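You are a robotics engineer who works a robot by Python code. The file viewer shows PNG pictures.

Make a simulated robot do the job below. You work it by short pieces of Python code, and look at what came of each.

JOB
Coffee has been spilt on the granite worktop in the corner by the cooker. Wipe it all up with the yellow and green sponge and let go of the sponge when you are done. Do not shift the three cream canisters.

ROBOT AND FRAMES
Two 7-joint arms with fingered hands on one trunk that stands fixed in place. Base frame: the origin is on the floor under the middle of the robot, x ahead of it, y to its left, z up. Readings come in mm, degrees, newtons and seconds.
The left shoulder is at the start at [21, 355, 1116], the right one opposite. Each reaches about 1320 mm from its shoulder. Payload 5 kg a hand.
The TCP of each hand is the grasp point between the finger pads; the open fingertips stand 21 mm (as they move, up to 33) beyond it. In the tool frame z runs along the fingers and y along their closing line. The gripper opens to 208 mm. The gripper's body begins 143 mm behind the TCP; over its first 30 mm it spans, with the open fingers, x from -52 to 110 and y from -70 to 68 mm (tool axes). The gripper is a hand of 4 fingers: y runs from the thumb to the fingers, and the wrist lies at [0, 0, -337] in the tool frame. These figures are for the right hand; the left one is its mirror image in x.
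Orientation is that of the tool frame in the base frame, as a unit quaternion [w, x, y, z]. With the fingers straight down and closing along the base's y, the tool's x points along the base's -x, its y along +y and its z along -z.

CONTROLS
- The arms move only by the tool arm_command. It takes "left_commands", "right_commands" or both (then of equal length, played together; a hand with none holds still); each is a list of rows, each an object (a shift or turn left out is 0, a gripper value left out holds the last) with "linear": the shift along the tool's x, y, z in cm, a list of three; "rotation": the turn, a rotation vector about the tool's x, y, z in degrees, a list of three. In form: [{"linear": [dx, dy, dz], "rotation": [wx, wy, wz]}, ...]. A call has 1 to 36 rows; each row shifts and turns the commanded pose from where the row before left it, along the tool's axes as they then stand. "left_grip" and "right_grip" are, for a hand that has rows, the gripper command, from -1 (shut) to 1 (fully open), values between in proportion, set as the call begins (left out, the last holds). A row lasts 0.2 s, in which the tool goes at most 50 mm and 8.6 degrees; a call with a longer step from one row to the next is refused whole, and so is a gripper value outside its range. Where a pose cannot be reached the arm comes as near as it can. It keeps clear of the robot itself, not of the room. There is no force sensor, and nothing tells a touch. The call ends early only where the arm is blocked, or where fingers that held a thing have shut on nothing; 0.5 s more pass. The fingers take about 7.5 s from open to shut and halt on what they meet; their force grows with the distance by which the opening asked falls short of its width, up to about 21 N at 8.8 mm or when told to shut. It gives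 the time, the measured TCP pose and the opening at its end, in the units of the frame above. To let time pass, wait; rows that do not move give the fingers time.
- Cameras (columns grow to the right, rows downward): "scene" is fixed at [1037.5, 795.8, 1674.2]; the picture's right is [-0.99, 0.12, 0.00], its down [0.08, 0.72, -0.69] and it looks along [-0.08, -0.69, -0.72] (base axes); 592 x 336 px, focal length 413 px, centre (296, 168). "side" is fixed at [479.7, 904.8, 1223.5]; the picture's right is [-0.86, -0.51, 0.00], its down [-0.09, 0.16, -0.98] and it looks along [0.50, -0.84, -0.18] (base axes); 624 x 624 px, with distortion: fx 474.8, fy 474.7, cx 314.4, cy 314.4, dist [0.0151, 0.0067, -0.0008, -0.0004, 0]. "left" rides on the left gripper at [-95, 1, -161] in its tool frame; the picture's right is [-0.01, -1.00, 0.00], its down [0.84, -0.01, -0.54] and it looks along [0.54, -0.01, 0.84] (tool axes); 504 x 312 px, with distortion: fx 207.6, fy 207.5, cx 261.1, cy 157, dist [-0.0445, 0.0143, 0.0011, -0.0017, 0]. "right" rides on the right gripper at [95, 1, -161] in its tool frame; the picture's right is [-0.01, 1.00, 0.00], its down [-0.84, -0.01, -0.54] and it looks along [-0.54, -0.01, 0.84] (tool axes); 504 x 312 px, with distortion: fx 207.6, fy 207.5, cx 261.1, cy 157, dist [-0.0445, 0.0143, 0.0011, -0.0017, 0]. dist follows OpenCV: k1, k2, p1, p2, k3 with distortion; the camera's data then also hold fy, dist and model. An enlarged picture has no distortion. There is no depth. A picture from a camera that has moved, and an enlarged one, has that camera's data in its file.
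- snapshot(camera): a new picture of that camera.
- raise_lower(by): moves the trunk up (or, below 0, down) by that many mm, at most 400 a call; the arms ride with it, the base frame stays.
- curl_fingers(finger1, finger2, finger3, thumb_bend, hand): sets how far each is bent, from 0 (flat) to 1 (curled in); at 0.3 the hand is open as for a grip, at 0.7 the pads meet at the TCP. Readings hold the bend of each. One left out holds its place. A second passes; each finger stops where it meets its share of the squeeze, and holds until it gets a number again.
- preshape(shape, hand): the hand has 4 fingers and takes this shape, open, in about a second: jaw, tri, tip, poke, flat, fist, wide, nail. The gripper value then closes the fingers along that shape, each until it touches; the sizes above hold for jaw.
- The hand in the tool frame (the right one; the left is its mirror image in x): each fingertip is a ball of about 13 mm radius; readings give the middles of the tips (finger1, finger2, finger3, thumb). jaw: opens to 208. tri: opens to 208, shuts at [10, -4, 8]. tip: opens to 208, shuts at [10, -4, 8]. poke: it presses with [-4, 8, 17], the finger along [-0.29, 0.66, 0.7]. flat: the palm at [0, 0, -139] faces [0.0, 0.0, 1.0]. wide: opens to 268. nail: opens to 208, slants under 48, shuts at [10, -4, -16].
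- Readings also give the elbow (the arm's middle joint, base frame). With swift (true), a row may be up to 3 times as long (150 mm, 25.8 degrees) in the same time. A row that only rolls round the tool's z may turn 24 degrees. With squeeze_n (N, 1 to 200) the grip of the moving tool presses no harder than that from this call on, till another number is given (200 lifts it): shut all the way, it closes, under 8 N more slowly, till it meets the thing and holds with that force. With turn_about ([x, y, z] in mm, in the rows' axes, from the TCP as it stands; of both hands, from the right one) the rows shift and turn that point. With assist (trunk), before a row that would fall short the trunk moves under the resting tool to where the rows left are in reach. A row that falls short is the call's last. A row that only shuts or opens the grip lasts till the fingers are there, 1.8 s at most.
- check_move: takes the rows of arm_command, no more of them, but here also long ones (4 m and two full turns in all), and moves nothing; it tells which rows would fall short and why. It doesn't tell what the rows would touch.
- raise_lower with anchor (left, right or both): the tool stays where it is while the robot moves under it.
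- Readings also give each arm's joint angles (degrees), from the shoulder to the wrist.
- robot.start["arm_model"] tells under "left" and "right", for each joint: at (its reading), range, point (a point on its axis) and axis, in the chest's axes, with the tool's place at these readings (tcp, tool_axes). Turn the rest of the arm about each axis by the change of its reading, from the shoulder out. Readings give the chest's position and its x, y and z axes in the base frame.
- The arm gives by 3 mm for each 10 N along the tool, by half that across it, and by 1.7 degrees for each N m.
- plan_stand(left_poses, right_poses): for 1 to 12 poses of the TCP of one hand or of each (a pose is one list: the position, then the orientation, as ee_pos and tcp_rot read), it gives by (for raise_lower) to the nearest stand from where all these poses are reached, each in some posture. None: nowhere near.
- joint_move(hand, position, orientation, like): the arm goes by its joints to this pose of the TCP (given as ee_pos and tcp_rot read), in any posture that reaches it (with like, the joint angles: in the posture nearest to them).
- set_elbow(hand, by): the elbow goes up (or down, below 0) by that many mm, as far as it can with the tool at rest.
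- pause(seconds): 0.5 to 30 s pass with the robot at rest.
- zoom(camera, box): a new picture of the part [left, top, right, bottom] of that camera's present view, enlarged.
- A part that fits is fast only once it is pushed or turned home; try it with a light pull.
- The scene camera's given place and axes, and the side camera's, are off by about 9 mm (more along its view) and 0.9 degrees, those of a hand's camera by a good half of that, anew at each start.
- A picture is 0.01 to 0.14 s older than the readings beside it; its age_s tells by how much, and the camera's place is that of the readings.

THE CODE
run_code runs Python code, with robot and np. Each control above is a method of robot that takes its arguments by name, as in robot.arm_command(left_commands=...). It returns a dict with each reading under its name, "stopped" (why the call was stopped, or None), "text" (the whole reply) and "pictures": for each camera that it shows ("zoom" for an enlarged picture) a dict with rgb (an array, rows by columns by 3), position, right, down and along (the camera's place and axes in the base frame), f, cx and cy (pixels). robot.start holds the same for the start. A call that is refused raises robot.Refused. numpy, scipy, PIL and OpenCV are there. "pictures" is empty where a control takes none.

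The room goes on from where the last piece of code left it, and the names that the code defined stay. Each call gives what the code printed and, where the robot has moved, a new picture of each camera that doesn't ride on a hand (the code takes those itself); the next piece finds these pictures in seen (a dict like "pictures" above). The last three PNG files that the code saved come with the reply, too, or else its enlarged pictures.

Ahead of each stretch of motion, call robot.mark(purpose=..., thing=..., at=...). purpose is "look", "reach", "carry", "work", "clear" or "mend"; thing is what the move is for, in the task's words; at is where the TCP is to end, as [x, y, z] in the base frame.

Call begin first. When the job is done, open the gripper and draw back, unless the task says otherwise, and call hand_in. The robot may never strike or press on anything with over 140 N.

Request:
begin()

```text
The code runs in /workdir/runs/start0.
time_s: 0.0
left_ee_pos: [660.3, 413.6, 1131.0]
left_tcp_rot: [0.0, -0.071, 0.997, 0.0]
left_opening: 207.7
left_shape: jaw
left_bend: [0.3, 0.3, 0.3, 0.3]
left_fingertips: [[-28.4, 117.0, 8.2], [28.5, 117.1, 7.5], [29.2, -116.6, 7.8], [-28.8, -116.6, 7.9]]
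left_joint angles: [112.2, 48.2, -79.9, 92.5, -72.8, 115.2, -32.3]
left_elbow: [359.2, 711.1, 1258.6]
right_ee_pos: [549.7, -157.7, 1120.4]
right_tcp_rot: [0.0, -0.071, 0.997, 0.0]
right_opening: 208.2
right_shape: jaw
right_bend: [0.3, 0.3, 0.3, 0.3]
right_fingertips: [[29.7, 115.6, 9.1], [-29.0, 115.9, 8.8], [-28.8, -115.3, 9.2], [28.9, -117.2, 8.3]]
right_joint angles: [104.6, 28.8, -66.5, 104.6, 111.7, -115.2, -14.8]
right_elbow: [468.5, -570.9, 1244.5]
trunk travel left (down, up): [-494.0, 127.0]
chest position: [1.9, -0.6, 1117.1]
chest axes: [[1.0, 0.0, -0.0054], [0.0, 1.0, 0.0], [0.0054, 0.0, 1.0]]
at 0 s; pictures: scene, side
```

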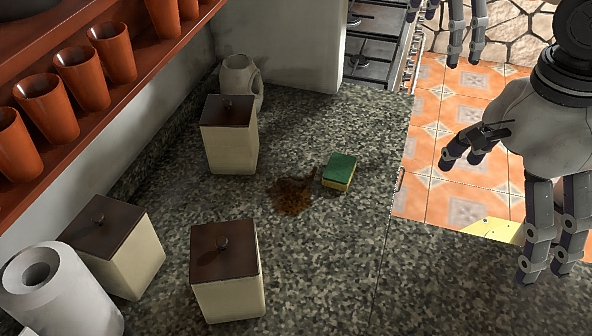

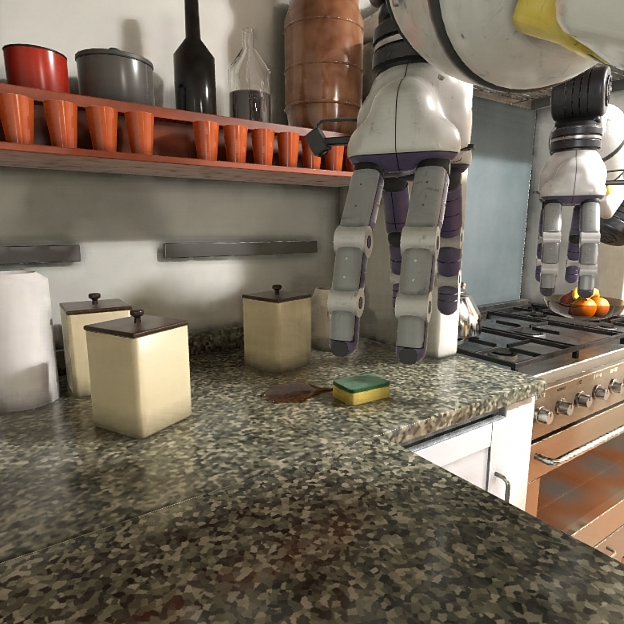

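```python
from PIL import Image
import pickle
print(robot.start.keys())
print(robot.start['arm_model'])
def save(p,n,s=1):
    im=Image.fromarray(np.asarray(p['rgb']).astype(np.uint8))
    if s!=1: im=im.resize((int(im.width*s),int(im.height*s)),Image.LANCZOS)
    im.save(n)
z1=robot.zoom(camera='scene',box=[240,120,390,240])['pictures']['zoom']
z2=robot.zoom(camera='side',box=[250,330,410,450])['pictures']['zoom']
l0=robot.snapshot(camera='left')['pictures']['left']
for p in (z1,z2,l0): print({k:(v if k!='rgb' else v.shape) for k,v in p.items()})
save(z1,'z1.png');save(z2,'z2.png');save(l0,'l0.png',2)
```

```text
dict_keys(['stopped', 'text', 'time_s', 'left_ee_pos', 'left_tcp_rot', 'left_opening', 'left_shape', 'left_bend', 'left_fingertips', 'left_joint angles', 'left_elbow', 'right_ee_pos', 'right_tcp_rot', 'right_opening', 'right_shape', 'right_bend', 'right_fingertips', 'right_joint angles', 'right_elbow', 'trunk travel left (down, up)', 'chest position', 'chest axes', 'pictures', 'arm_model'])
{'left': {'at': [112.22, 48.15, -79.9, 92.46, -72.79, 115.16, -32.27], 'range': [[-66.0, 170.0], [-23.0, 147.0], [-147.0, 147.0], [2.0, 144.0], [-164.0, 164.0], [-115.0, 115.0], [-172.0, 172.0]], 'point': [[20.0, 268.6, 0.0], [20.0, 355.3, 0.0], [114.5, 469.2, 38.6], [357.5, 710.5, 144.9], [469.6, 633.5, 219.5], [656.9, 413.4, 356.5], [657.2, 413.4, 301.5]], 'axis': [[0.0, -1.0, 0.0], [-0.3782, 0.0, 0.9257], [-0.6176, -0.7449, -0.2523], [0.4933, -0.117, -0.862], [-0.5855, 0.6882, -0.4285], [0.7605, 0.6494, 0.0038], [-0.0053, 0.0003, 1.0]], 'slides': [False, False, False, False, False, False, False], 'tcp': [658.6, 413.3, 19.4], 'tool_axes': [[-0.9897, -0.143, -0.0052], [-0.143, 0.9897, -0.0011], [0.0053, -0.0003, -1.0]]}, 'right': {'at': [104.65, 28.83, -66.47, 104.63, 111.74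, -115.16, -14.81], 'range': [[-66.0, 170.0], [-23.0, 147.0], [-147.0, 147.0], [2.0, 144.0], [-164.0, 164.0], [-115.0, 115.0], [-172.0, 172.0]], 'point': [[20.0, -268.6, 0.0], [20.0, -355.3, 0.0], [149.6, -429.0, 33.9], [464.1, -571.2, 131.4], [513.0, -445.7, 208.2], [545.7, -158.1, 344.4], [546.0, -158.1, 289.4]], 'axis': [[0.0, -1.0, 0.0], [0.2528, 0.0, -0.9675], [0.8476, -0.4822, 0.2215], [-0.4181, -0.3498, 0.8384], [0.1021, 0.899, 0.426], [0.9933, -0.1154, 0.0054], [0.0055, 0.0002, -1.0]], 'slides': [False, False, False, False, False, False, False], 'tcp': [547.5, -158.1, 7.3], 'tool_axes': [[-0.9898, -0.1424, -0.0054], [-0.1424, 0.9898, -0.0006], [0.0055, 0.0002, -1.0]]}}
{'position': array([1037.5,  795.8, 1674.2]), 'right': array([-0.9931,  0.1175,  0.    ]), 'down': array([ 0.0848,  0.7168, -0.6921]), 'along': array([-0.0813, -0.6873, -0.7218]), 'f': 1155.5, 'cx': 242.8, 'cy': 134.4, 'age_s': 0.028, 'rgb': (336, 592, 3)}
{'position': array([ 479.7,  904.8, 1223.5]), 'right': array([-0.8584, -0.513 ,  0.    ]), 'down': array([-0.0946,  0.1582, -0.9829]), 'along': array([ 0.5042, -0.8437, -0.1843]), 'f': 1851.6, 'cx': 251.1, 'cy': 17.2, 'age_s': 0.039, 'rgb': (624, 624, 3)}
{'position': array([ 752.8,  428.9, 1292.3]), 'right': array([ 0.1568, -0.9876, -0.0017]), 'down': array([-0.8316, -0.133 ,  0.5392]), 'along': array([-0.5327, -0.0832, -0.8421]), 'f': 207.6, 'cx': 261.1, 'cy': 157.0, 'fy': 207.5, 'dist': array([-0.0445,  0.0143,  0.0011, -0.0017,  0.    ]), 'model': 'radial', 'age_s': 0.035, 'rgb': (312, 504, 3)}
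at 0 s; pictures: z1.png, z2.png, l0.png
```

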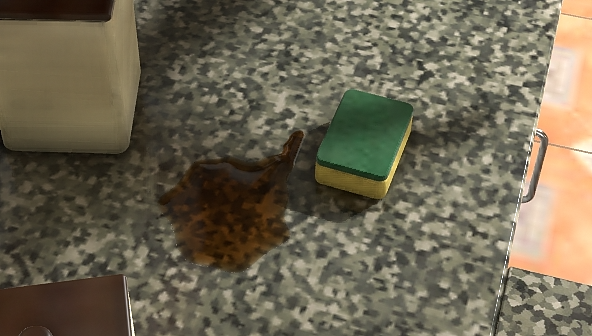

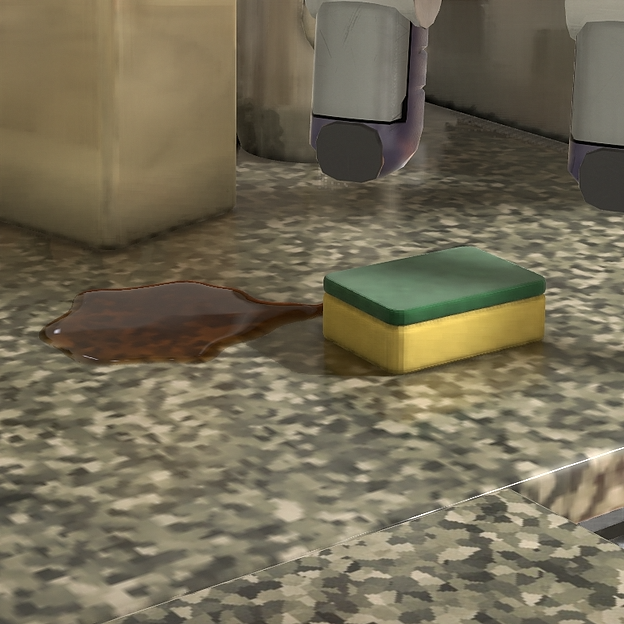

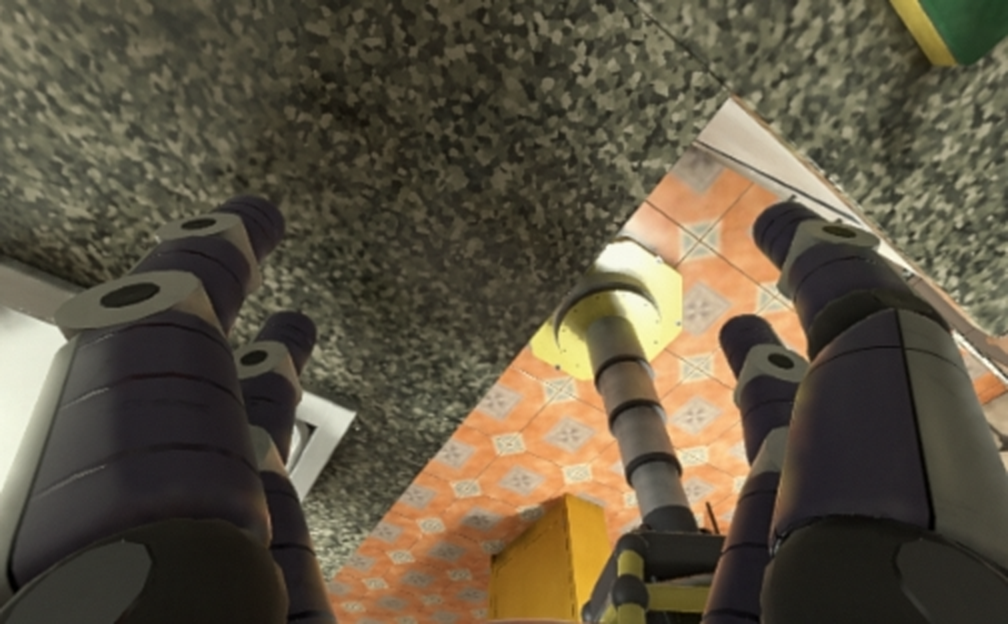

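```python
import cv2
from scipy.spatial.transform import Rotation as R
def ray(p,u,v):
    if 'dist' in p and p['dist'] is not None:
        K=np.array([[p['f'],0,p['cx']],[0,p.get('fy',p['f']),p['cy']],[0,0,1]])
        x,y=cv2.undistortPoints(np.array([[[u,v]]],float),K,np.array(p['dist']))[0,0]
    else:
        x=(u-p['cx'])/p['f']; y=(v-p['cy'])/p['f']
    d=np.array(p['along'])+x*np.array(p['right'])+y*np.array(p['down'])
    return np.array(p['position'],float),d/np.linalg.norm(d)
def onz(p,u,v,z):
    o,d=ray(p,u,v); return o+d*(z-o[2])/d[2]
def tri(*rs):
    A=np.zeros((3,3));b=np.zeros(3)
    for o,d in rs:
        M=np.eye(3)-np.outer(d,d);A+=M;b+=M@o
    X=np.linalg.solve(A,b)
    return X,[round(float(np.linalg.norm(np.cross(X-o,d))),1) for o,d in rs]
def proj(p,X):
    d=np.array(X,float)-p['position']
    c=np.array([d@p['right'],d@p['down'],d@p['along']])
    if 'dist' in p and p['dist'] is not None:
        K=np.array([[p['f'],0,p['cx']],[0,p.get('fy',p['f']),p['cy']],[0,0,1]])
        return cv2.projectPoints(c[None],np.zeros(3),np.zeros(3),K,np.array(p['dist']))[0].ravel()
    return np.array([p['cx']+p['f']*c[0]/c[2],p['cy']+p['f']*c[1]/c[2]])
np.set_printoptions(precision=1,suppress=True)
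za=robot.zoom(camera='scene',box=[290,142,390,199])['pictures']['zoom']
zb=robot.zoom(camera='side',box=[310,340,410,440])['pictures']['zoom']
r0=robot.snapshot(camera='right')['pictures']['right']
save(za,'z1.png',2);save(zb,'z2.png',1.5);save(r0,'r0.png',2)
for p in (za,zb): print({k:(v if k!='rgb' else v.shape) for k,v in p.items()})
```

```text
{'position': array([1037.5,  795.8, 1674.2]), 'right': array([-1. ,  0.1,  0. ]), 'down': array([ 0.1,  0.7, -0.7]), 'along': array([-0.1, -0.7, -0.7]), 'f': 2432.6, 'cx': 36.6, 'cy': 153.3, 'age_s': 0.028, 'rgb': (336, 592, 3)}
{'position': array([ 479.7,  904.8, 1223.5]), 'right': array([-0.9, -0.5,  0. ]), 'down': array([-0.1,  0.2, -1. ]), 'along': array([ 0.5, -0.8, -0.2]), 'f': 2963.5, 'cx': 27.3, 'cy': -159.8, 'age_s': 0.039, 'rgb': (624, 624, 3)}
at 0 s; pictures: z1.png, z2.png, r0.png
```

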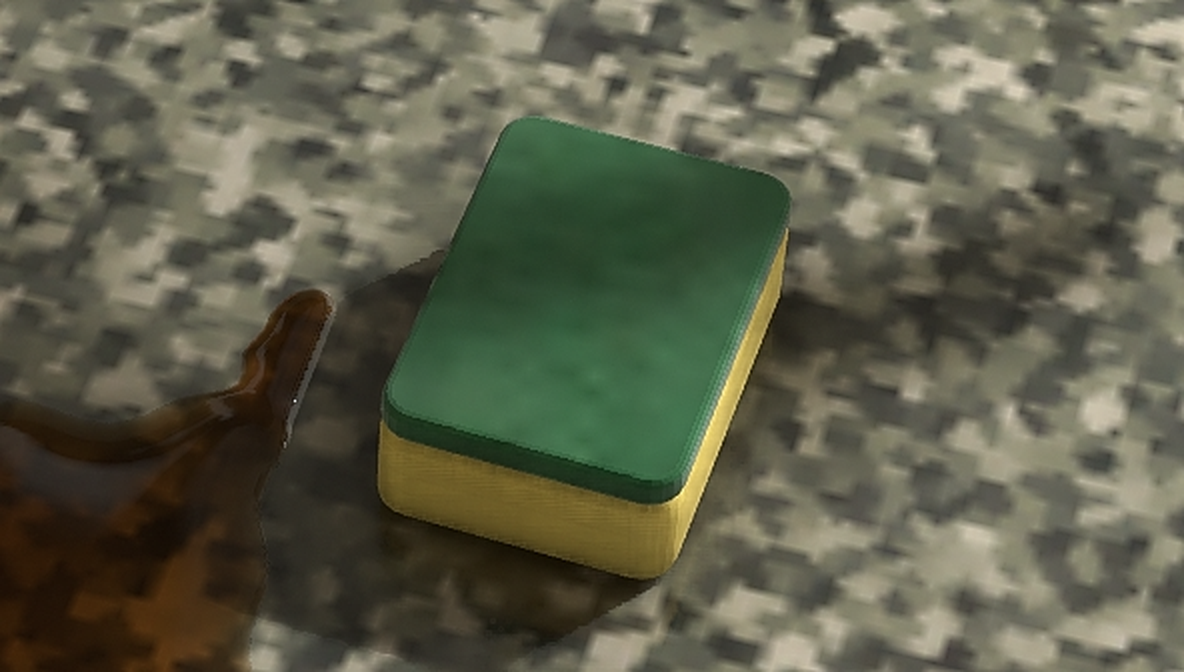

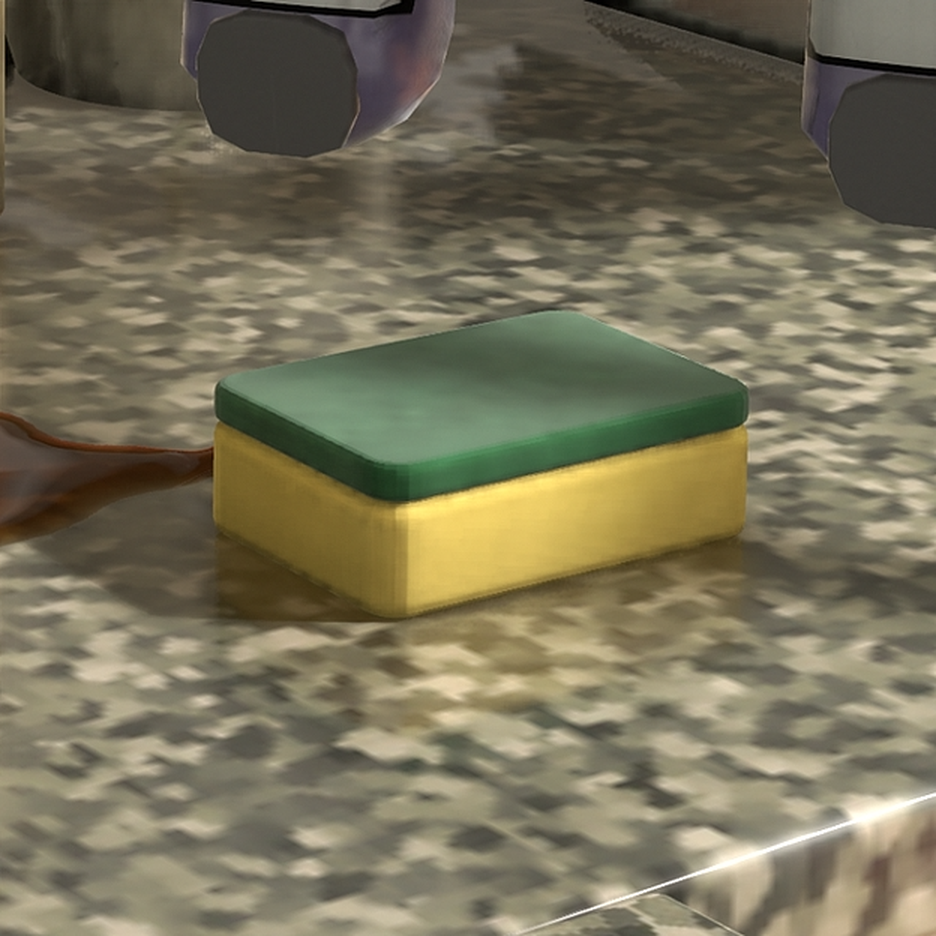

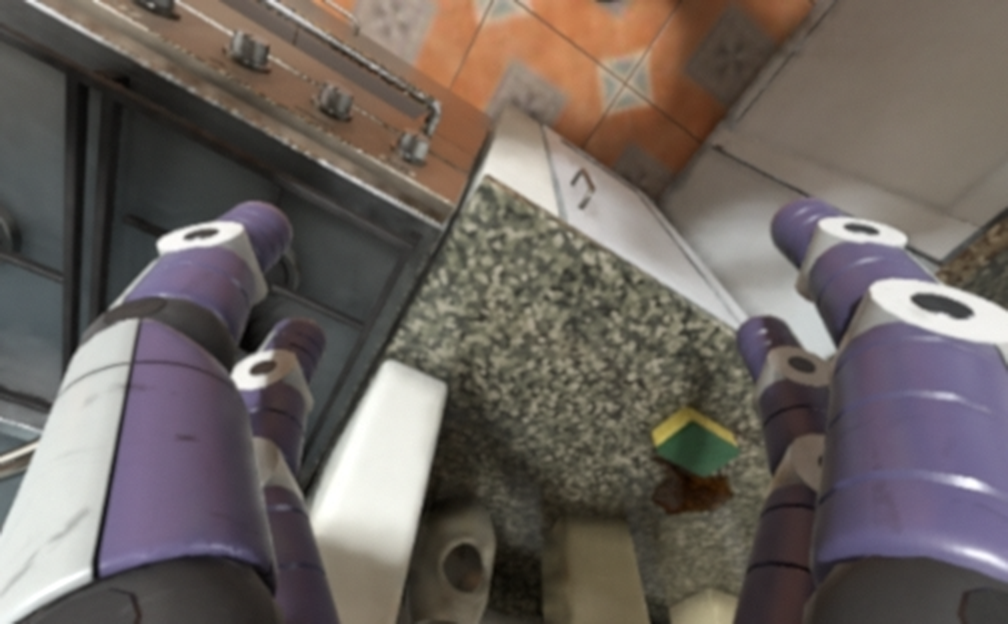

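```python
A=[(518,108),(800,181),(677,492),(374,407)]
B=[(560,305),(762,388),(394,470),(203,382)]
P=[]
for a,b in zip(A,B):
    X,e=tri(ray(za,a[0]/2,a[1]/2),ray(zb,b[0]/1.5,b[1]/1.5));P.append(X);print(X,e)
P=np.array(P);print([np.linalg.norm(P[i]-P[(i+1)%4]) for i in range(4)],P.mean(0))
print('bottom C',tri(ray(za,662/2,578/2),ray(zb,398/1.5,618/1.5)))
print('inner corner', tri(ray(z1,510,268),ray(z2,510,486),),tri(ray(z1,510,268),ray(z2,510,486),ray(l0,731/2,97/2)))
for X in P: print(proj(r0,X)*2,proj(l0,X)*2)
zr=robot.zoom(camera='right',box=[305,190,395,265])['pictures']['zoom']
zl=robot.zoom(camera='left',box=[350,0,504,95])['pictures']['zoom']
save(zr,'z1.png',2);save(zl,'z2.png',2)
for X in P: print(proj(zr,X)*2,proj(zl,X)*2)
```

```text
[854.6  48.9 933.4] [6.1, 6.1]
[797.5  76.2 932. ] [5.5, 5.5]
[841.  159.7 931.3] [4.5, 4.5]
[898.9 130.1 931.1] [5.3, 5.3]
[np.float64(63.30070803907743), np.float64(94.11840227586872), np.float64(65.06797786538256), np.float64(92.49234552438112)] [848.  103.7 932. ]
bottom C (array([840.8, 156.5, 900.1]), [4.9, 4.9])
inner corner (array([749.5, 241.4, 898.7]), [4.0, 4.0]) (array([749.8, 245.2, 900.2]), [5.6, 2.9, 3.0])
[652.3 448.3] [1087.9  -14.3]
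[688.  417.7] [980.5  76.7]
[737.7 446.3] [921.  -16.4]
[699.6 473. ] [1037.2 -133.1]
[300.7 278.6] [1239.7  -31.5]
[446.5 154.8] [920.  246.4]
[654.7 274.1] [728.7 -52.9]
[496.9 382.2] [1069.3 -398.9]
at 0 s; pictures: z1.png, z2.png
```

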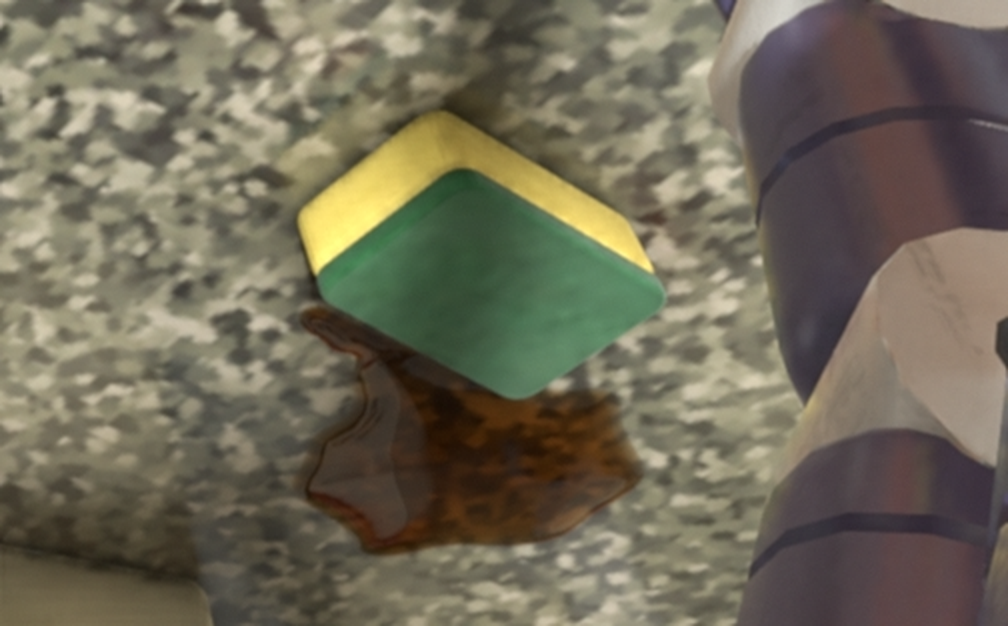

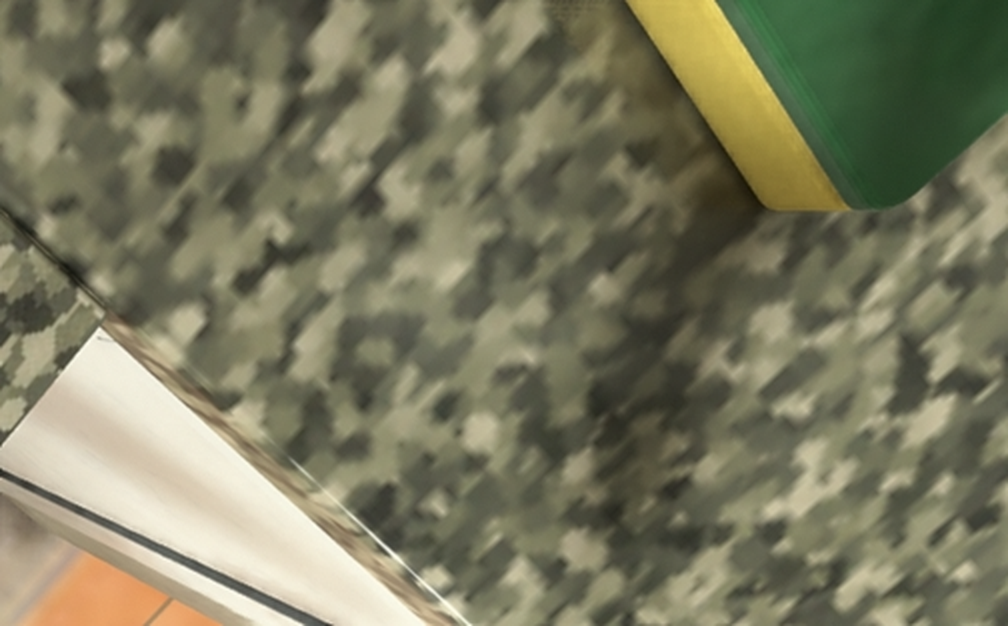

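```python
def ortho(p,x0,x1,y0,y1,z=900,s=2):
    # picture: up = +x, left = +y
    xs=np.arange(x1,x0,-1/s);ys=np.arange(y1,y0,-1/s)
    X,Y=np.meshgrid(xs,ys,indexing='ij')
    D=np.stack([X,Y,np.full_like(X,z)],-1)-p['position']
    w=D@p['along'];x=D@p['right']/w;y=D@p['down']/w
    if p.get('dist') is not None:
        k1,k2,p1,p2,k3=p['dist'];r2=x*x+y*y;k=1+k1*r2+k2*r2*r2
        x,y=x*k+2*p1*x*y+p2*(r2+2*x*x),y*k+p1*(r2+2*y*y)+2*p2*x*y
    u=p['cx']+p['f']*x;v=p['cy']+p.get('fy',p['f'])*y
    u[w<=0]=-10
    return cv2.remap(np.asarray(p['rgb']).astype(np.uint8),u.astype(np.float32),v.astype(np.float32),cv2.INTER_CUBIC)
def grid(im,x0,x1,y0,y1,s=2,step=50):
    im=im.copy()
    for x in range(int(np.ceil(x0/step)*step),x1,step):
        r=int((x1-x)*s);cv2.putText(im,str(x),(2,r-2),0,0.45,(0,255,255),1)
        for y in range(int(np.ceil(y0/step)*step),y1,step):
            c=int((y1-y)*s);cv2.drawMarker(im,(c,r),(0,255,255),0,7,1)
    for y in range(int(np.ceil(y0/step)*step),y1,step):
        c=int((y1-y)*s);cv2.putText(im,str(y),(c+2,12),0,0.45,(0,255,255),1)
    return im
sc=robot.zoom(camera='scene',box=[130,60,480,330])['pictures']['zoom']
sd=robot.zoom(camera='side',box=[180,260,480,560])['pictures']['zoom']
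bx=(600,1300,-200,500)
sc0=robot.start['pictures']['scene'];sd0=robot.start['pictures']['side']
Image.fromarray(grid(ortho(sc,*bx,s=1.5),*bx,s=1.5)).save('o1.png')
bx2=(750,1080,-20,310)
Image.fromarray(grid(ortho(z1,*bx2,s=3),*bx2,s=3)).save('o2.png')
Image.fromarray(grid(ortho(z2,*bx2,s=3),*bx2,s=3)).save('o3.png')
```

```text
at 0 s; pictures: o1.png, o2.png, o3.png
```

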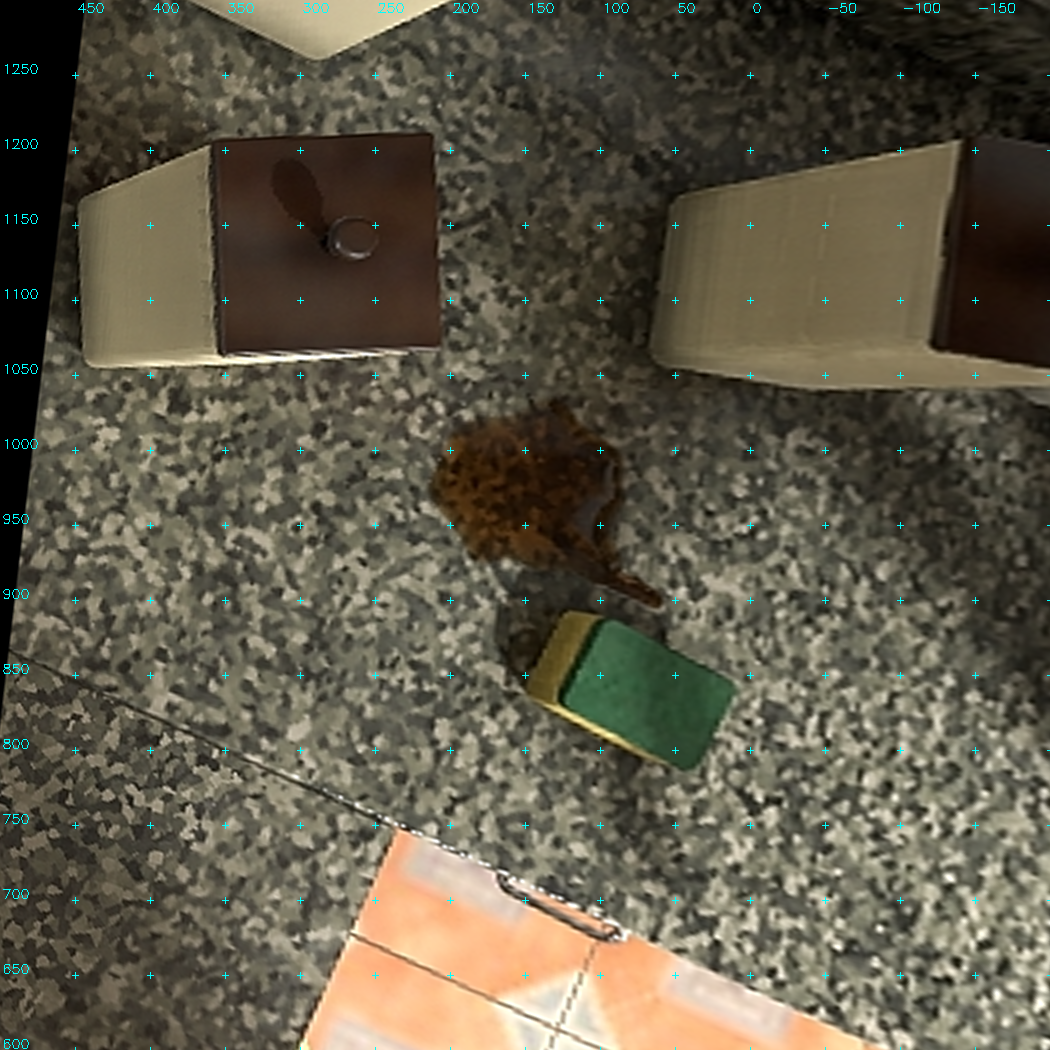

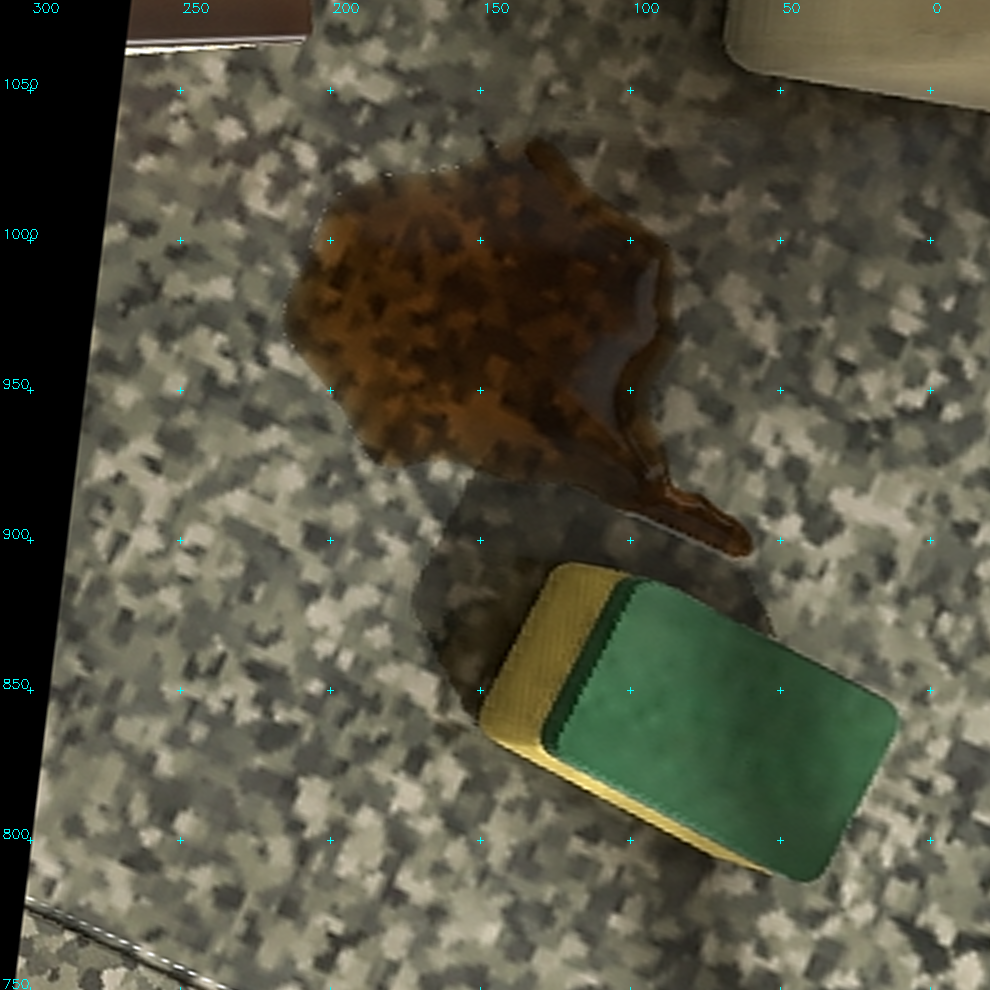

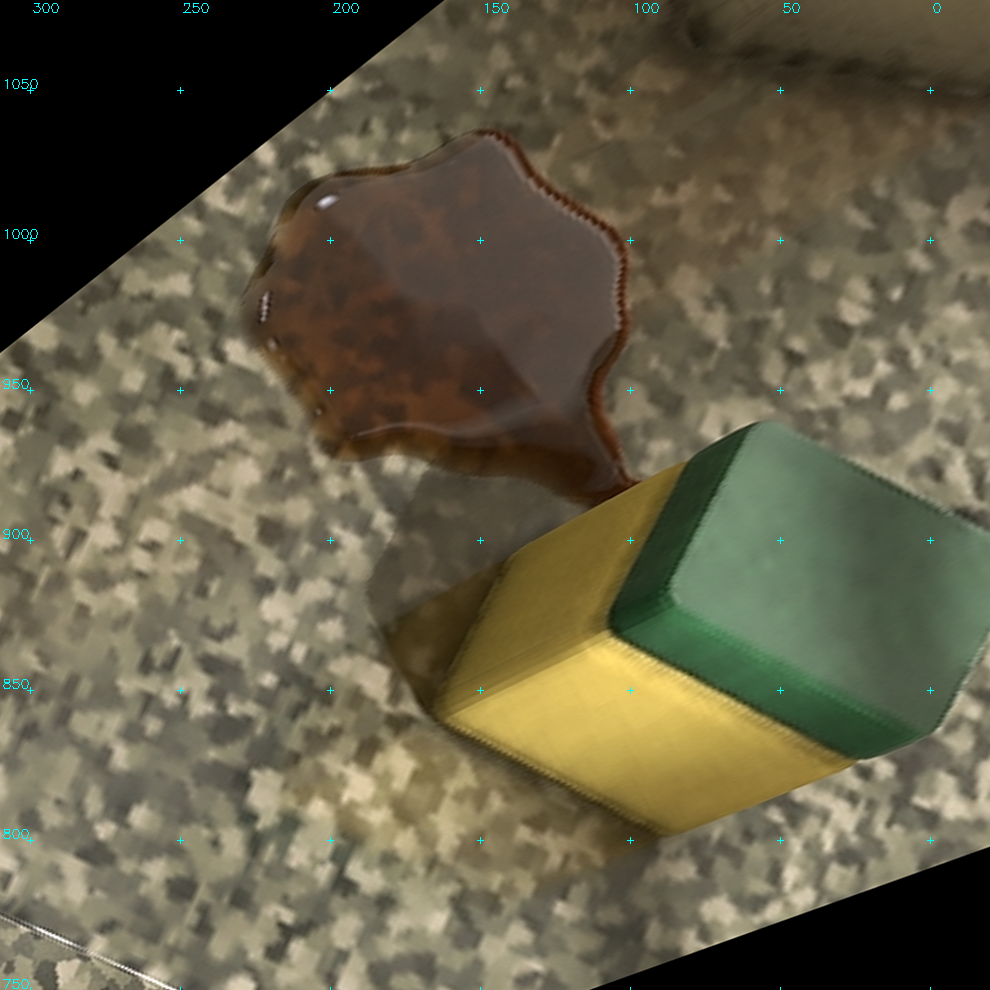

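```python
base={'scene':sc0,'side':sd0,'left':l0,'right':r0}
def zoom_at(cam,X,half,bp=None,minw=None):
    p=bp or base[cam]
    H,W=p['rgb'].shape[:2]
    uv=np.array([proj(p,np.array(X)+[a,b,0]) for a in(-half,half) for b in(-half,half)])
    c=proj(p,X)
    if not(0<c[0]<W and 0<c[1]<H): return None
    lo=np.maximum(uv.min(0),0);hi=np.minimum(uv.max(0),[W,H])
    return robot.zoom(camera=cam,box=[int(lo[0]),int(lo[1]),int(hi[0]),int(hi[1])])['pictures']['zoom']
def hp(im):
    g=cv2.cvtColor(im,cv2.COLOR_RGB2GRAY).astype(np.float32)
    g=np.log(g+10)
    return cv2.GaussianBlur(g,(0,0),1.5)-cv2.GaussianBlur(g,(0,0),14)
def match(pa,pb,x,y,z=900,h=22,S=50,s=2):
    a=hp(ortho(pa,x-S,x+S,y-S,y+S,z,s));b=hp(ortho(pb,x-S,x+S,y-S,y+S,z,s))
    k=int((S-h)*s);t=a[k:-k,k:-k]
    r=cv2.matchTemplate(b,t,cv2.TM_CCOEFF_NORMED)
    _,m,_,loc=cv2.minMaxLoc(r)
    return m,np.array([x-(loc[1]-k)/s,y-(loc[0]-k)/s,z])
obs=[] # (point id, cam, picture, uv)
pts=[(800,200),(770,130),(740,60),(720,-20),(700,-100),(800,-60),(900,-30),(980,20),(880,230),(950,290),(830,310),(900,380),(1020,260),(800,420),(980,450),(740,330)]
for i,(x,y) in enumerate(pts):
    zs={c:zoom_at(c,[x,y,900],55) for c in base}
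    out=[];good=[]
    for c in ('side','left','right'):
        if zs[c] is None: continue
        m,X=match(zs['scene'],zs[c],x,y)
        out.append((c,round(m,2),(X-[x,y,900])[:2]))
        if m>0.55: good.append((i,c,zs[c],proj(zs[c],X)))
    if good: obs+=good+[(i,'scene',zs['scene'],proj(zs['scene'],[x,y,900]))]
    print((x,y),out)
```

```text
(800, 200) [('side', 0.98, array([ 3., 16.])), ('left', 0.59, array([ 5.5, 13.5])), ('right', 0.42, array([ 24.5, -28. ]))]
(770, 130) [('side', 0.98, array([ 4.5, 17.5])), ('left', 0.96, array([ 8., 16.])), ('right', 0.94, array([13. , 16.5]))]
(740, 60) [('side', 0.98, array([ 5.5, 19.5])), ('left', 0.96, array([ 9.5, 19. ])), ('right', 0.99, array([13., 17.]))]
(720, -20) [('side', 0.96, array([ 7., 21.])), ('left', 0.96, array([11., 23.])), ('right', 0.99, array([13.5, 18. ]))]
(700, -100) [('side', 0.95, array([ 8., 24.])), ('right', 0.99, array([14.5, 19. ]))]
(800, -60) [('side', 0.98, array([ 5.5, 21. ])), ('right', 0.99, array([13. , 17.5]))]
(900, -30) [('side', 0.56, array([ 4.5, 18.5])), ('right', 0.99, array([12.5, 16. ]))]
(980, 20) [('side', 0.99, array([ 3., 17.])), ('right', 0.97, array([12.5, 15. ]))]
(880, 230) [('side', 0.94, array([ 2., 15.])), ('right', 0.25, array([14. , 15.5]))]
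(950, 290) [('side', 0.99, array([ 1. , 13.5])), ('right', 0.38, array([-28. , -18.5]))]
(830, 310) [('side', 0.99, array([ 1.5, 14. ])), ('right', 0.32, array([ 4., 21.]))]
(900, 380) [('side', 0.99, array([ 0.5, 12.5])), ('right', 0.22, array([ 16. , -10.5]))]
(1020, 260) [('side', 0.98, array([ 1. , 13.5])), ('right', 0.88, array([14.5, 15.5]))]
(800, 420) [('side', 0.97, array([ 0.5, 12.5])), ('right', 0.35, array([-12.5,  -2. ]))]
(980, 450) [('side', 0.97, array([-0.5, 12. ])), ('right', 0.3, array([ 0.5, 17.5]))]
(740, 330) [('side', 0.98, array([ 2.5, 14. ])), ('left', 0.98, array([7. , 9.5])), ('right', 0.33, array([ 24., -27.]))]
at 0 s; pictures: 062_zoom.png, 063_zoom.png, 064_zoom.png
```

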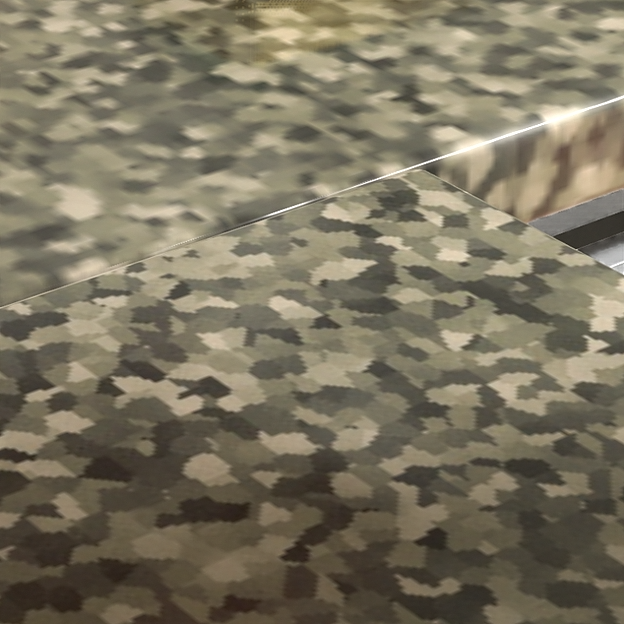

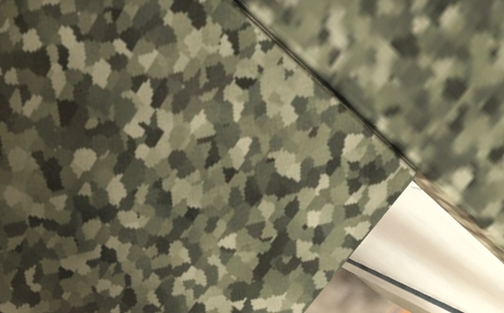

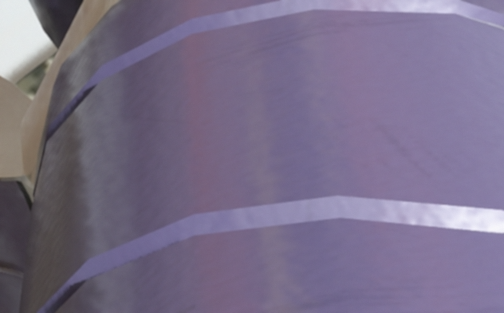

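```python
from scipy.optimize import least_squares
cams=['scene','side','left','right']
def corr(p,c6):
    # c6: shift(3) and rotvec(3, deg) in the camera's own axes
    M=np.array([p['right'],p['down'],p['along']],float).T
    M2=M@R.from_rotvec(np.radians(c6[3:])).as_matrix()
    q=dict(p);q['position']=np.array(p['position'])+M@c6[:3];q['right'],q['down'],q['along']=M2.T
    return q
obs2=[o for o in obs if not((o[0]==0 and o[1]=='left'))]
ids=sorted({o[0] for o in obs2})
sp_obs=[(k,'scene',za,np.array(A[k])/2) for k in range(4)]+[(k,'side',zb,np.array(B[k])/1.5) for k in range(4)]+[(k,'right',zr,np.array(v)/2) for k,v in ((0,(315,296)),(2,(674,298)),(3,(517,407)))]+[(1,'left',zl,np.array((890,222))/2)]
def spc(s):
    cx,cy,zt,th,L,W=s;u=np.array([np.cos(np.radians(th)),np.sin(np.radians(th)),0]);w=np.array([u[1],-u[0],0]);c=np.array([cx,cy,zt])
    return [c-u*L/2+w*W/2,c-u*L/2-w*W/2,c+u*L/2-w*W/2,c+u*L/2+w*W/2]
def rerr(p,uv,X):
    o,d=ray(p,*uv);return np.cross(X-o,d)
def res(v):
    C=v[:24].reshape(4,6);z=v[24];s=v[25:31];Q=v[31:].reshape(-1,2);r=[]
    for k in range(4):
        f=1 if k<2 else .55
        r+=list(C[k]/(f*np.array([5,5,8,.52,.52,.52])))
    for i,c,p,uv in obs2: r+=list(rerr(corr(p,C[cams.index(c)]),uv,np.r_[Q[ids.index(i)],z])/0.4)
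    S=spc(s)
    for i,c,p,uv in sp_obs: r+=list(rerr(corr(p,C[cams.index(c)]),uv,S[i])/1.0)
    return np.array(r)
v0=np.r_[np.zeros(24),900,848,104,932,62,93,64,np.array([pts[i] for i in ids]).ravel()]
sol=least_squares(res,v0);v=sol.x
sd_=np.sqrt(np.diag(np.linalg.inv(sol.jac.T@sol.jac)))
np.set_printoptions(precision=2,suppress=True)
print(v[:24].reshape(4,6),v[24:31],sd_[24:31],2*sol.cost,len(sol.fun))
CC=dict(zip(cams,v[:24].reshape(4,6)))
s1=robot.zoom(camera='side',box=[0,80,420,500])['pictures']['zoom']
s2=robot.zoom(camera='side',box=[290,30,624,380])['pictures']['zoom']
save(s1,'z1.png',1.7);save(s2,'z2.png',1.6);save(sc0,'z3.png',2)
```

```text
[[ 3.73 -2.2   0.98 -0.67 -0.56  0.2 ]
 [-3.85 -1.97  5.17 -0.14  0.12 -0.08]
 [-1.09  0.23 -3.81 -0.09  0.15  0.15]
 [-0.65 -1.79  3.84  0.08 -0.21 -0.24]] [897.67 852.69 108.44 929.65  62.55  93.55  64.33] [2.95 2.48 2.16 2.86 0.4  0.9  0.75] 20.485396845306674 192
at 0 s; pictures: z1.png, z2.png, z3.png
```

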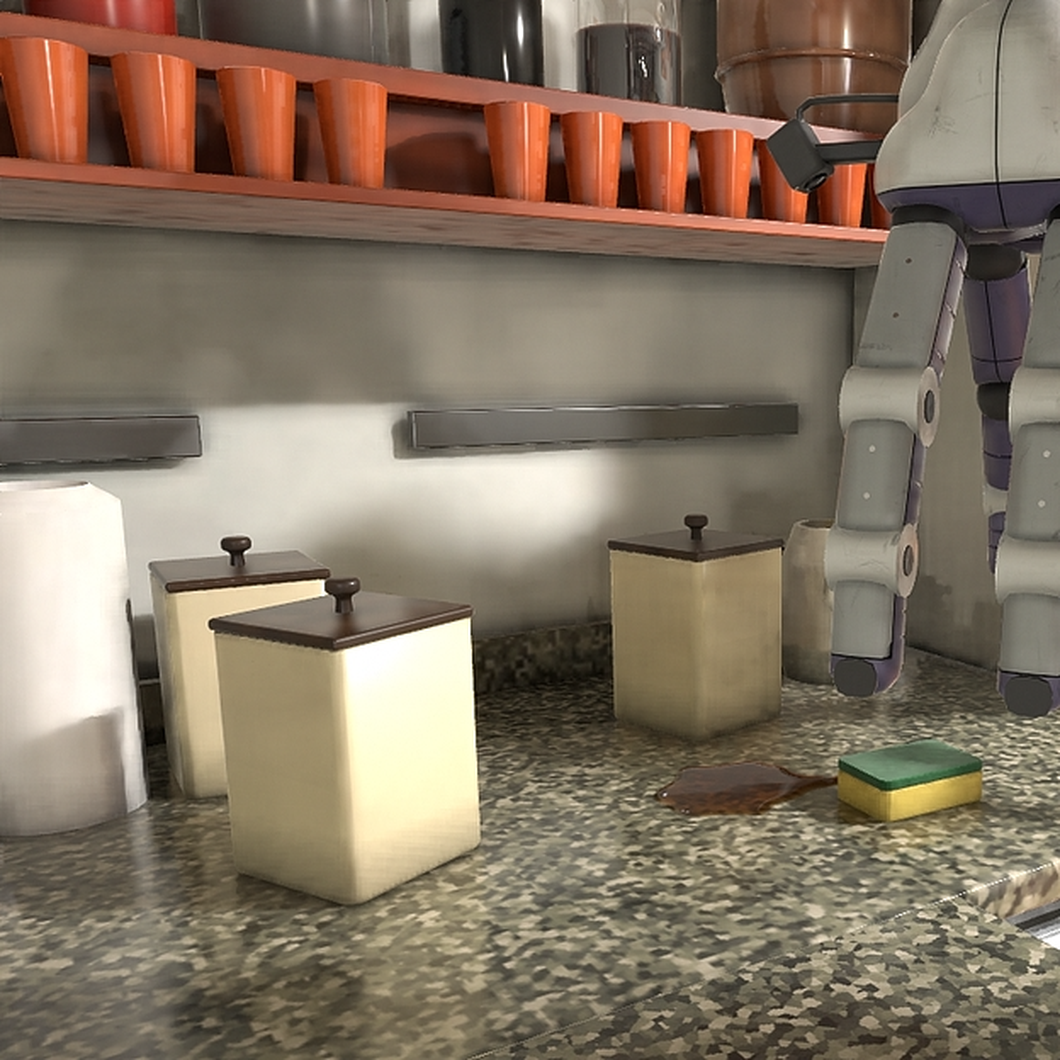

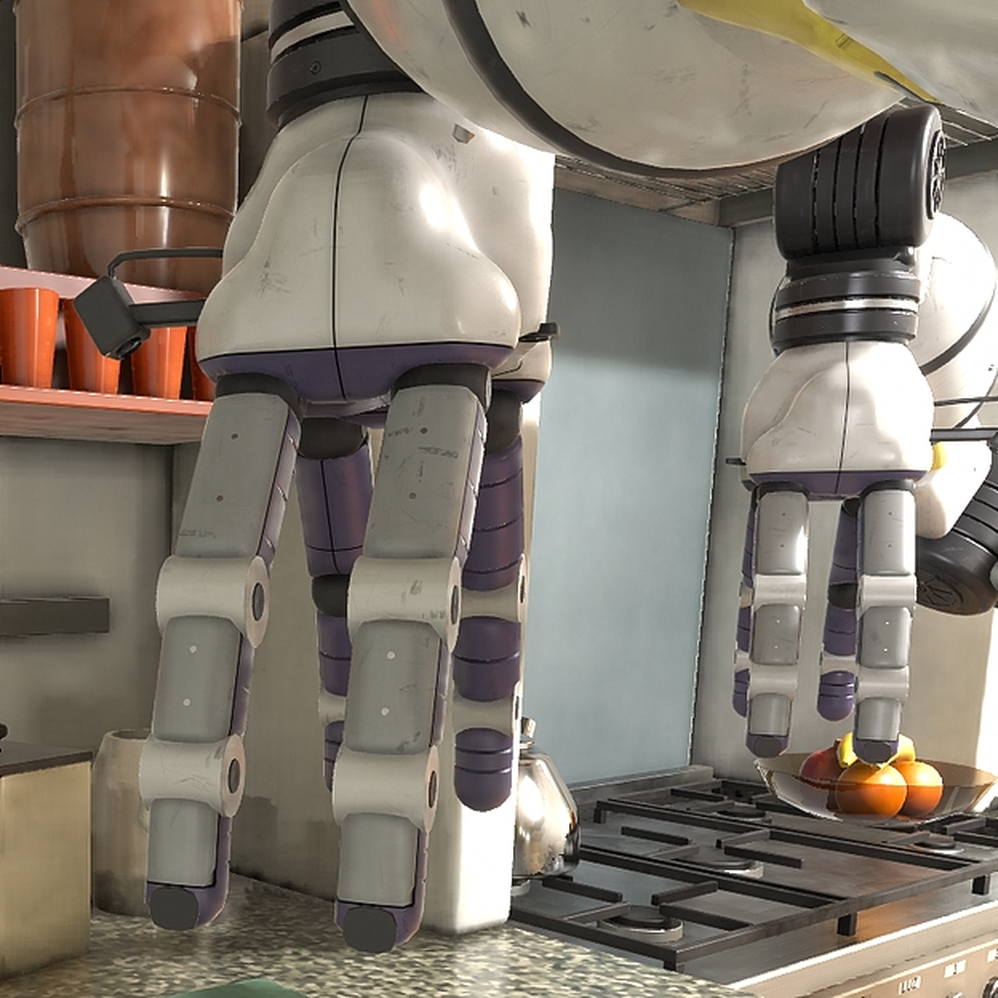

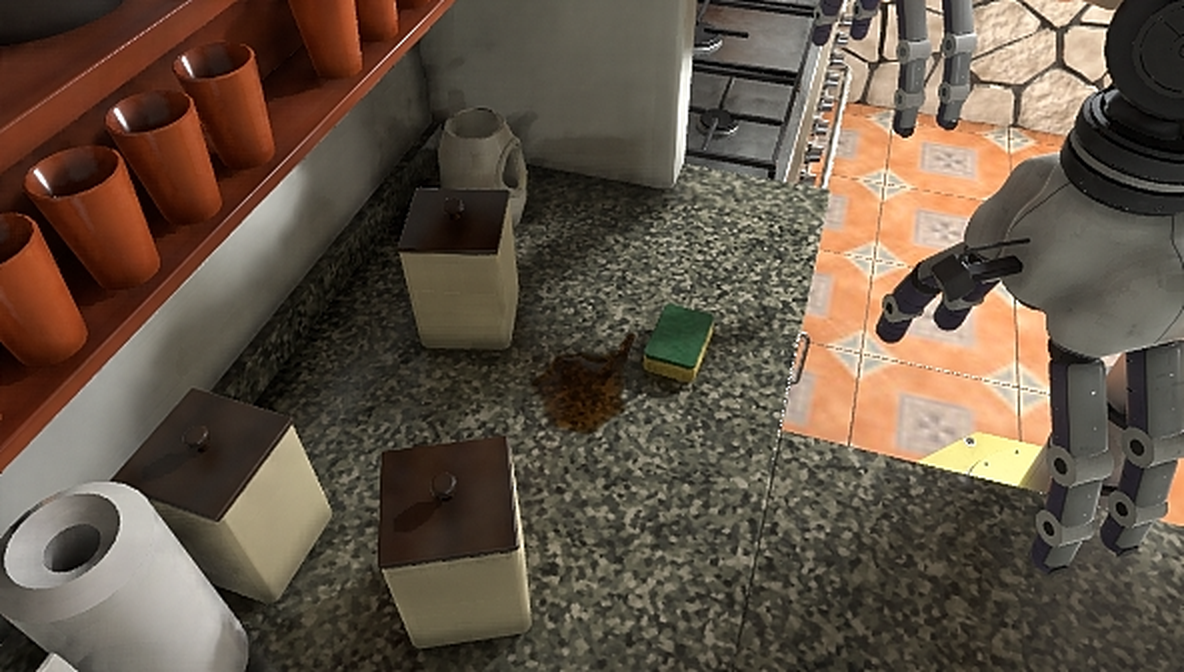

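```python
def C(p,c): return corr(p,CC[c])
scC=C(sc0,'scene');s1C=C(s1,'side');ZT=898
for a,b in [((497,252),(698,556)),((399,251),(609,543)),((510,190),(783,541)),((455,205),(696,518)),((519,549),(335,641)),((505,435),(472,608)),((379,567),(209,622)),((443,483),(342,582)),((195,436),(235,540))]:
    print(tri(ray(scC,a[0]/2,a[1]/2),ray(s1C,b[0]/1.7,b[1]/1.7)))
# shelf edge
o1,a1=ray(scC,0,470/2);_,b1=ray(scC,455/2,0);o2,a2=ray(s1C,0,172/1.7);_,b2=ray(s1C,885/1.7,242/1.7)
n=np.cross(a2,b2)
for d in(a1,b1): print('shelf',o1+d*((o2-o1)@n)/(d@n))
print('pillar',onz(scC,672/2,187/2,ZT),onz(scC,685/2,165/2,ZT),onz(scC,525/2,167/2,ZT))
out_px=[(535,138),(590,195),(665,240),(678,330),(650,400),(672,480),(710,497),(752,540),(740,557),(630,515),(560,485),(440,460),(385,465),(330,385),(285,325),(320,215),(350,185),(450,165)]
spill=np.array([onz(C(z1,'scene'),*proj(z1,[1080-r/3,310-c/3,900]),ZT) for c,r in out_px]);print(spill)
def quat(M): q=R.from_matrix(M).as_quat();return [float(q[3]),*map(float,q[:3])]
def mat(q): return R.from_quat([*q[1:],q[0]]).as_matrix()
def down(yaw): return R.from_euler('z',yaw,degrees=True).as_matrix()@np.diag([-1,1,-1.])
print(quat(down(8.15)))
for yaw in (62.5,-27.5,-117.5):
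  for h in('left','right'):
    print(yaw,h,robot.plan_stand(**{h+'_poses':[[x,y,z]+quat(down(yaw)) for x,y,z in[(853,108,925),(853,108,1000),(1020,220,925),(1020,120,925),(900,40,925)]]})['text'])
```

```text
(array([1065.51,   82.4 , 1063.74]), [0.5, 0.5])
(array([1174.96,   66.3 , 1063.87]), [1.1, 1.1])
(array([1046.57,  -26.65, 1065.14]), [1.0, 1.0])
(array([1109.74,   21.47, 1086.62]), [0.0, 0.0])
(array([1060.32,  454.27, 1065.13]), [0.9, 0.9])
(array([1067.45,  338.29, 1064.07]), [0.2, 0.2])
(array([1173.54,  457.12, 1064.48]), [0.3, 0.3])
(array([1120.05,  398.02, 1085.88]), [0.1, 0.1])
(array([1337.87,  322.82, 1086.73]), [0.3, 0.3])
shelf [1300.33  532.46 1336.12]
shelf [1077.57   41.05 1334.03]
pillar [ 799.56 -229.15  898.  ] [ 768.62 -283.63  898.  ] [1022.84 -310.62  898.  ]
[[1041.27  141.55  898.  ]
 [1022.46  123.58  898.  ]
 [1007.67   99.04  898.  ]
 [ 977.9    94.94  898.  ]
 [ 954.7   104.25  898.  ]
 [ 928.31   97.18  898.  ]
 [ 922.76   84.76  898.  ]
 [ 908.65   71.09  898.  ]
 [ 903.02   75.05  898.  ]
 [ 916.66  111.01  898.  ]
 [ 926.44  133.91  898.  ]
 [ 934.47  173.26  898.  ]
 [ 932.71  191.33  898.  ]
 [ 959.09  209.3   898.  ]
 [ 978.89  224.03  898.  ]
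 [1015.42  212.37  898.  ]
 [1025.41  202.46  898.  ]
 [1032.19  169.53  898.  ]]
[0.0, -0.07106222189654827, 0.9974718846258904, 0.0]
62.5 left by: None
62.5 right by: None
-27.5 left by: None
-27.5 right by: None
-117.5 left by: None
-117.5 right by: None
at 0 s; pictures: scene, side
```

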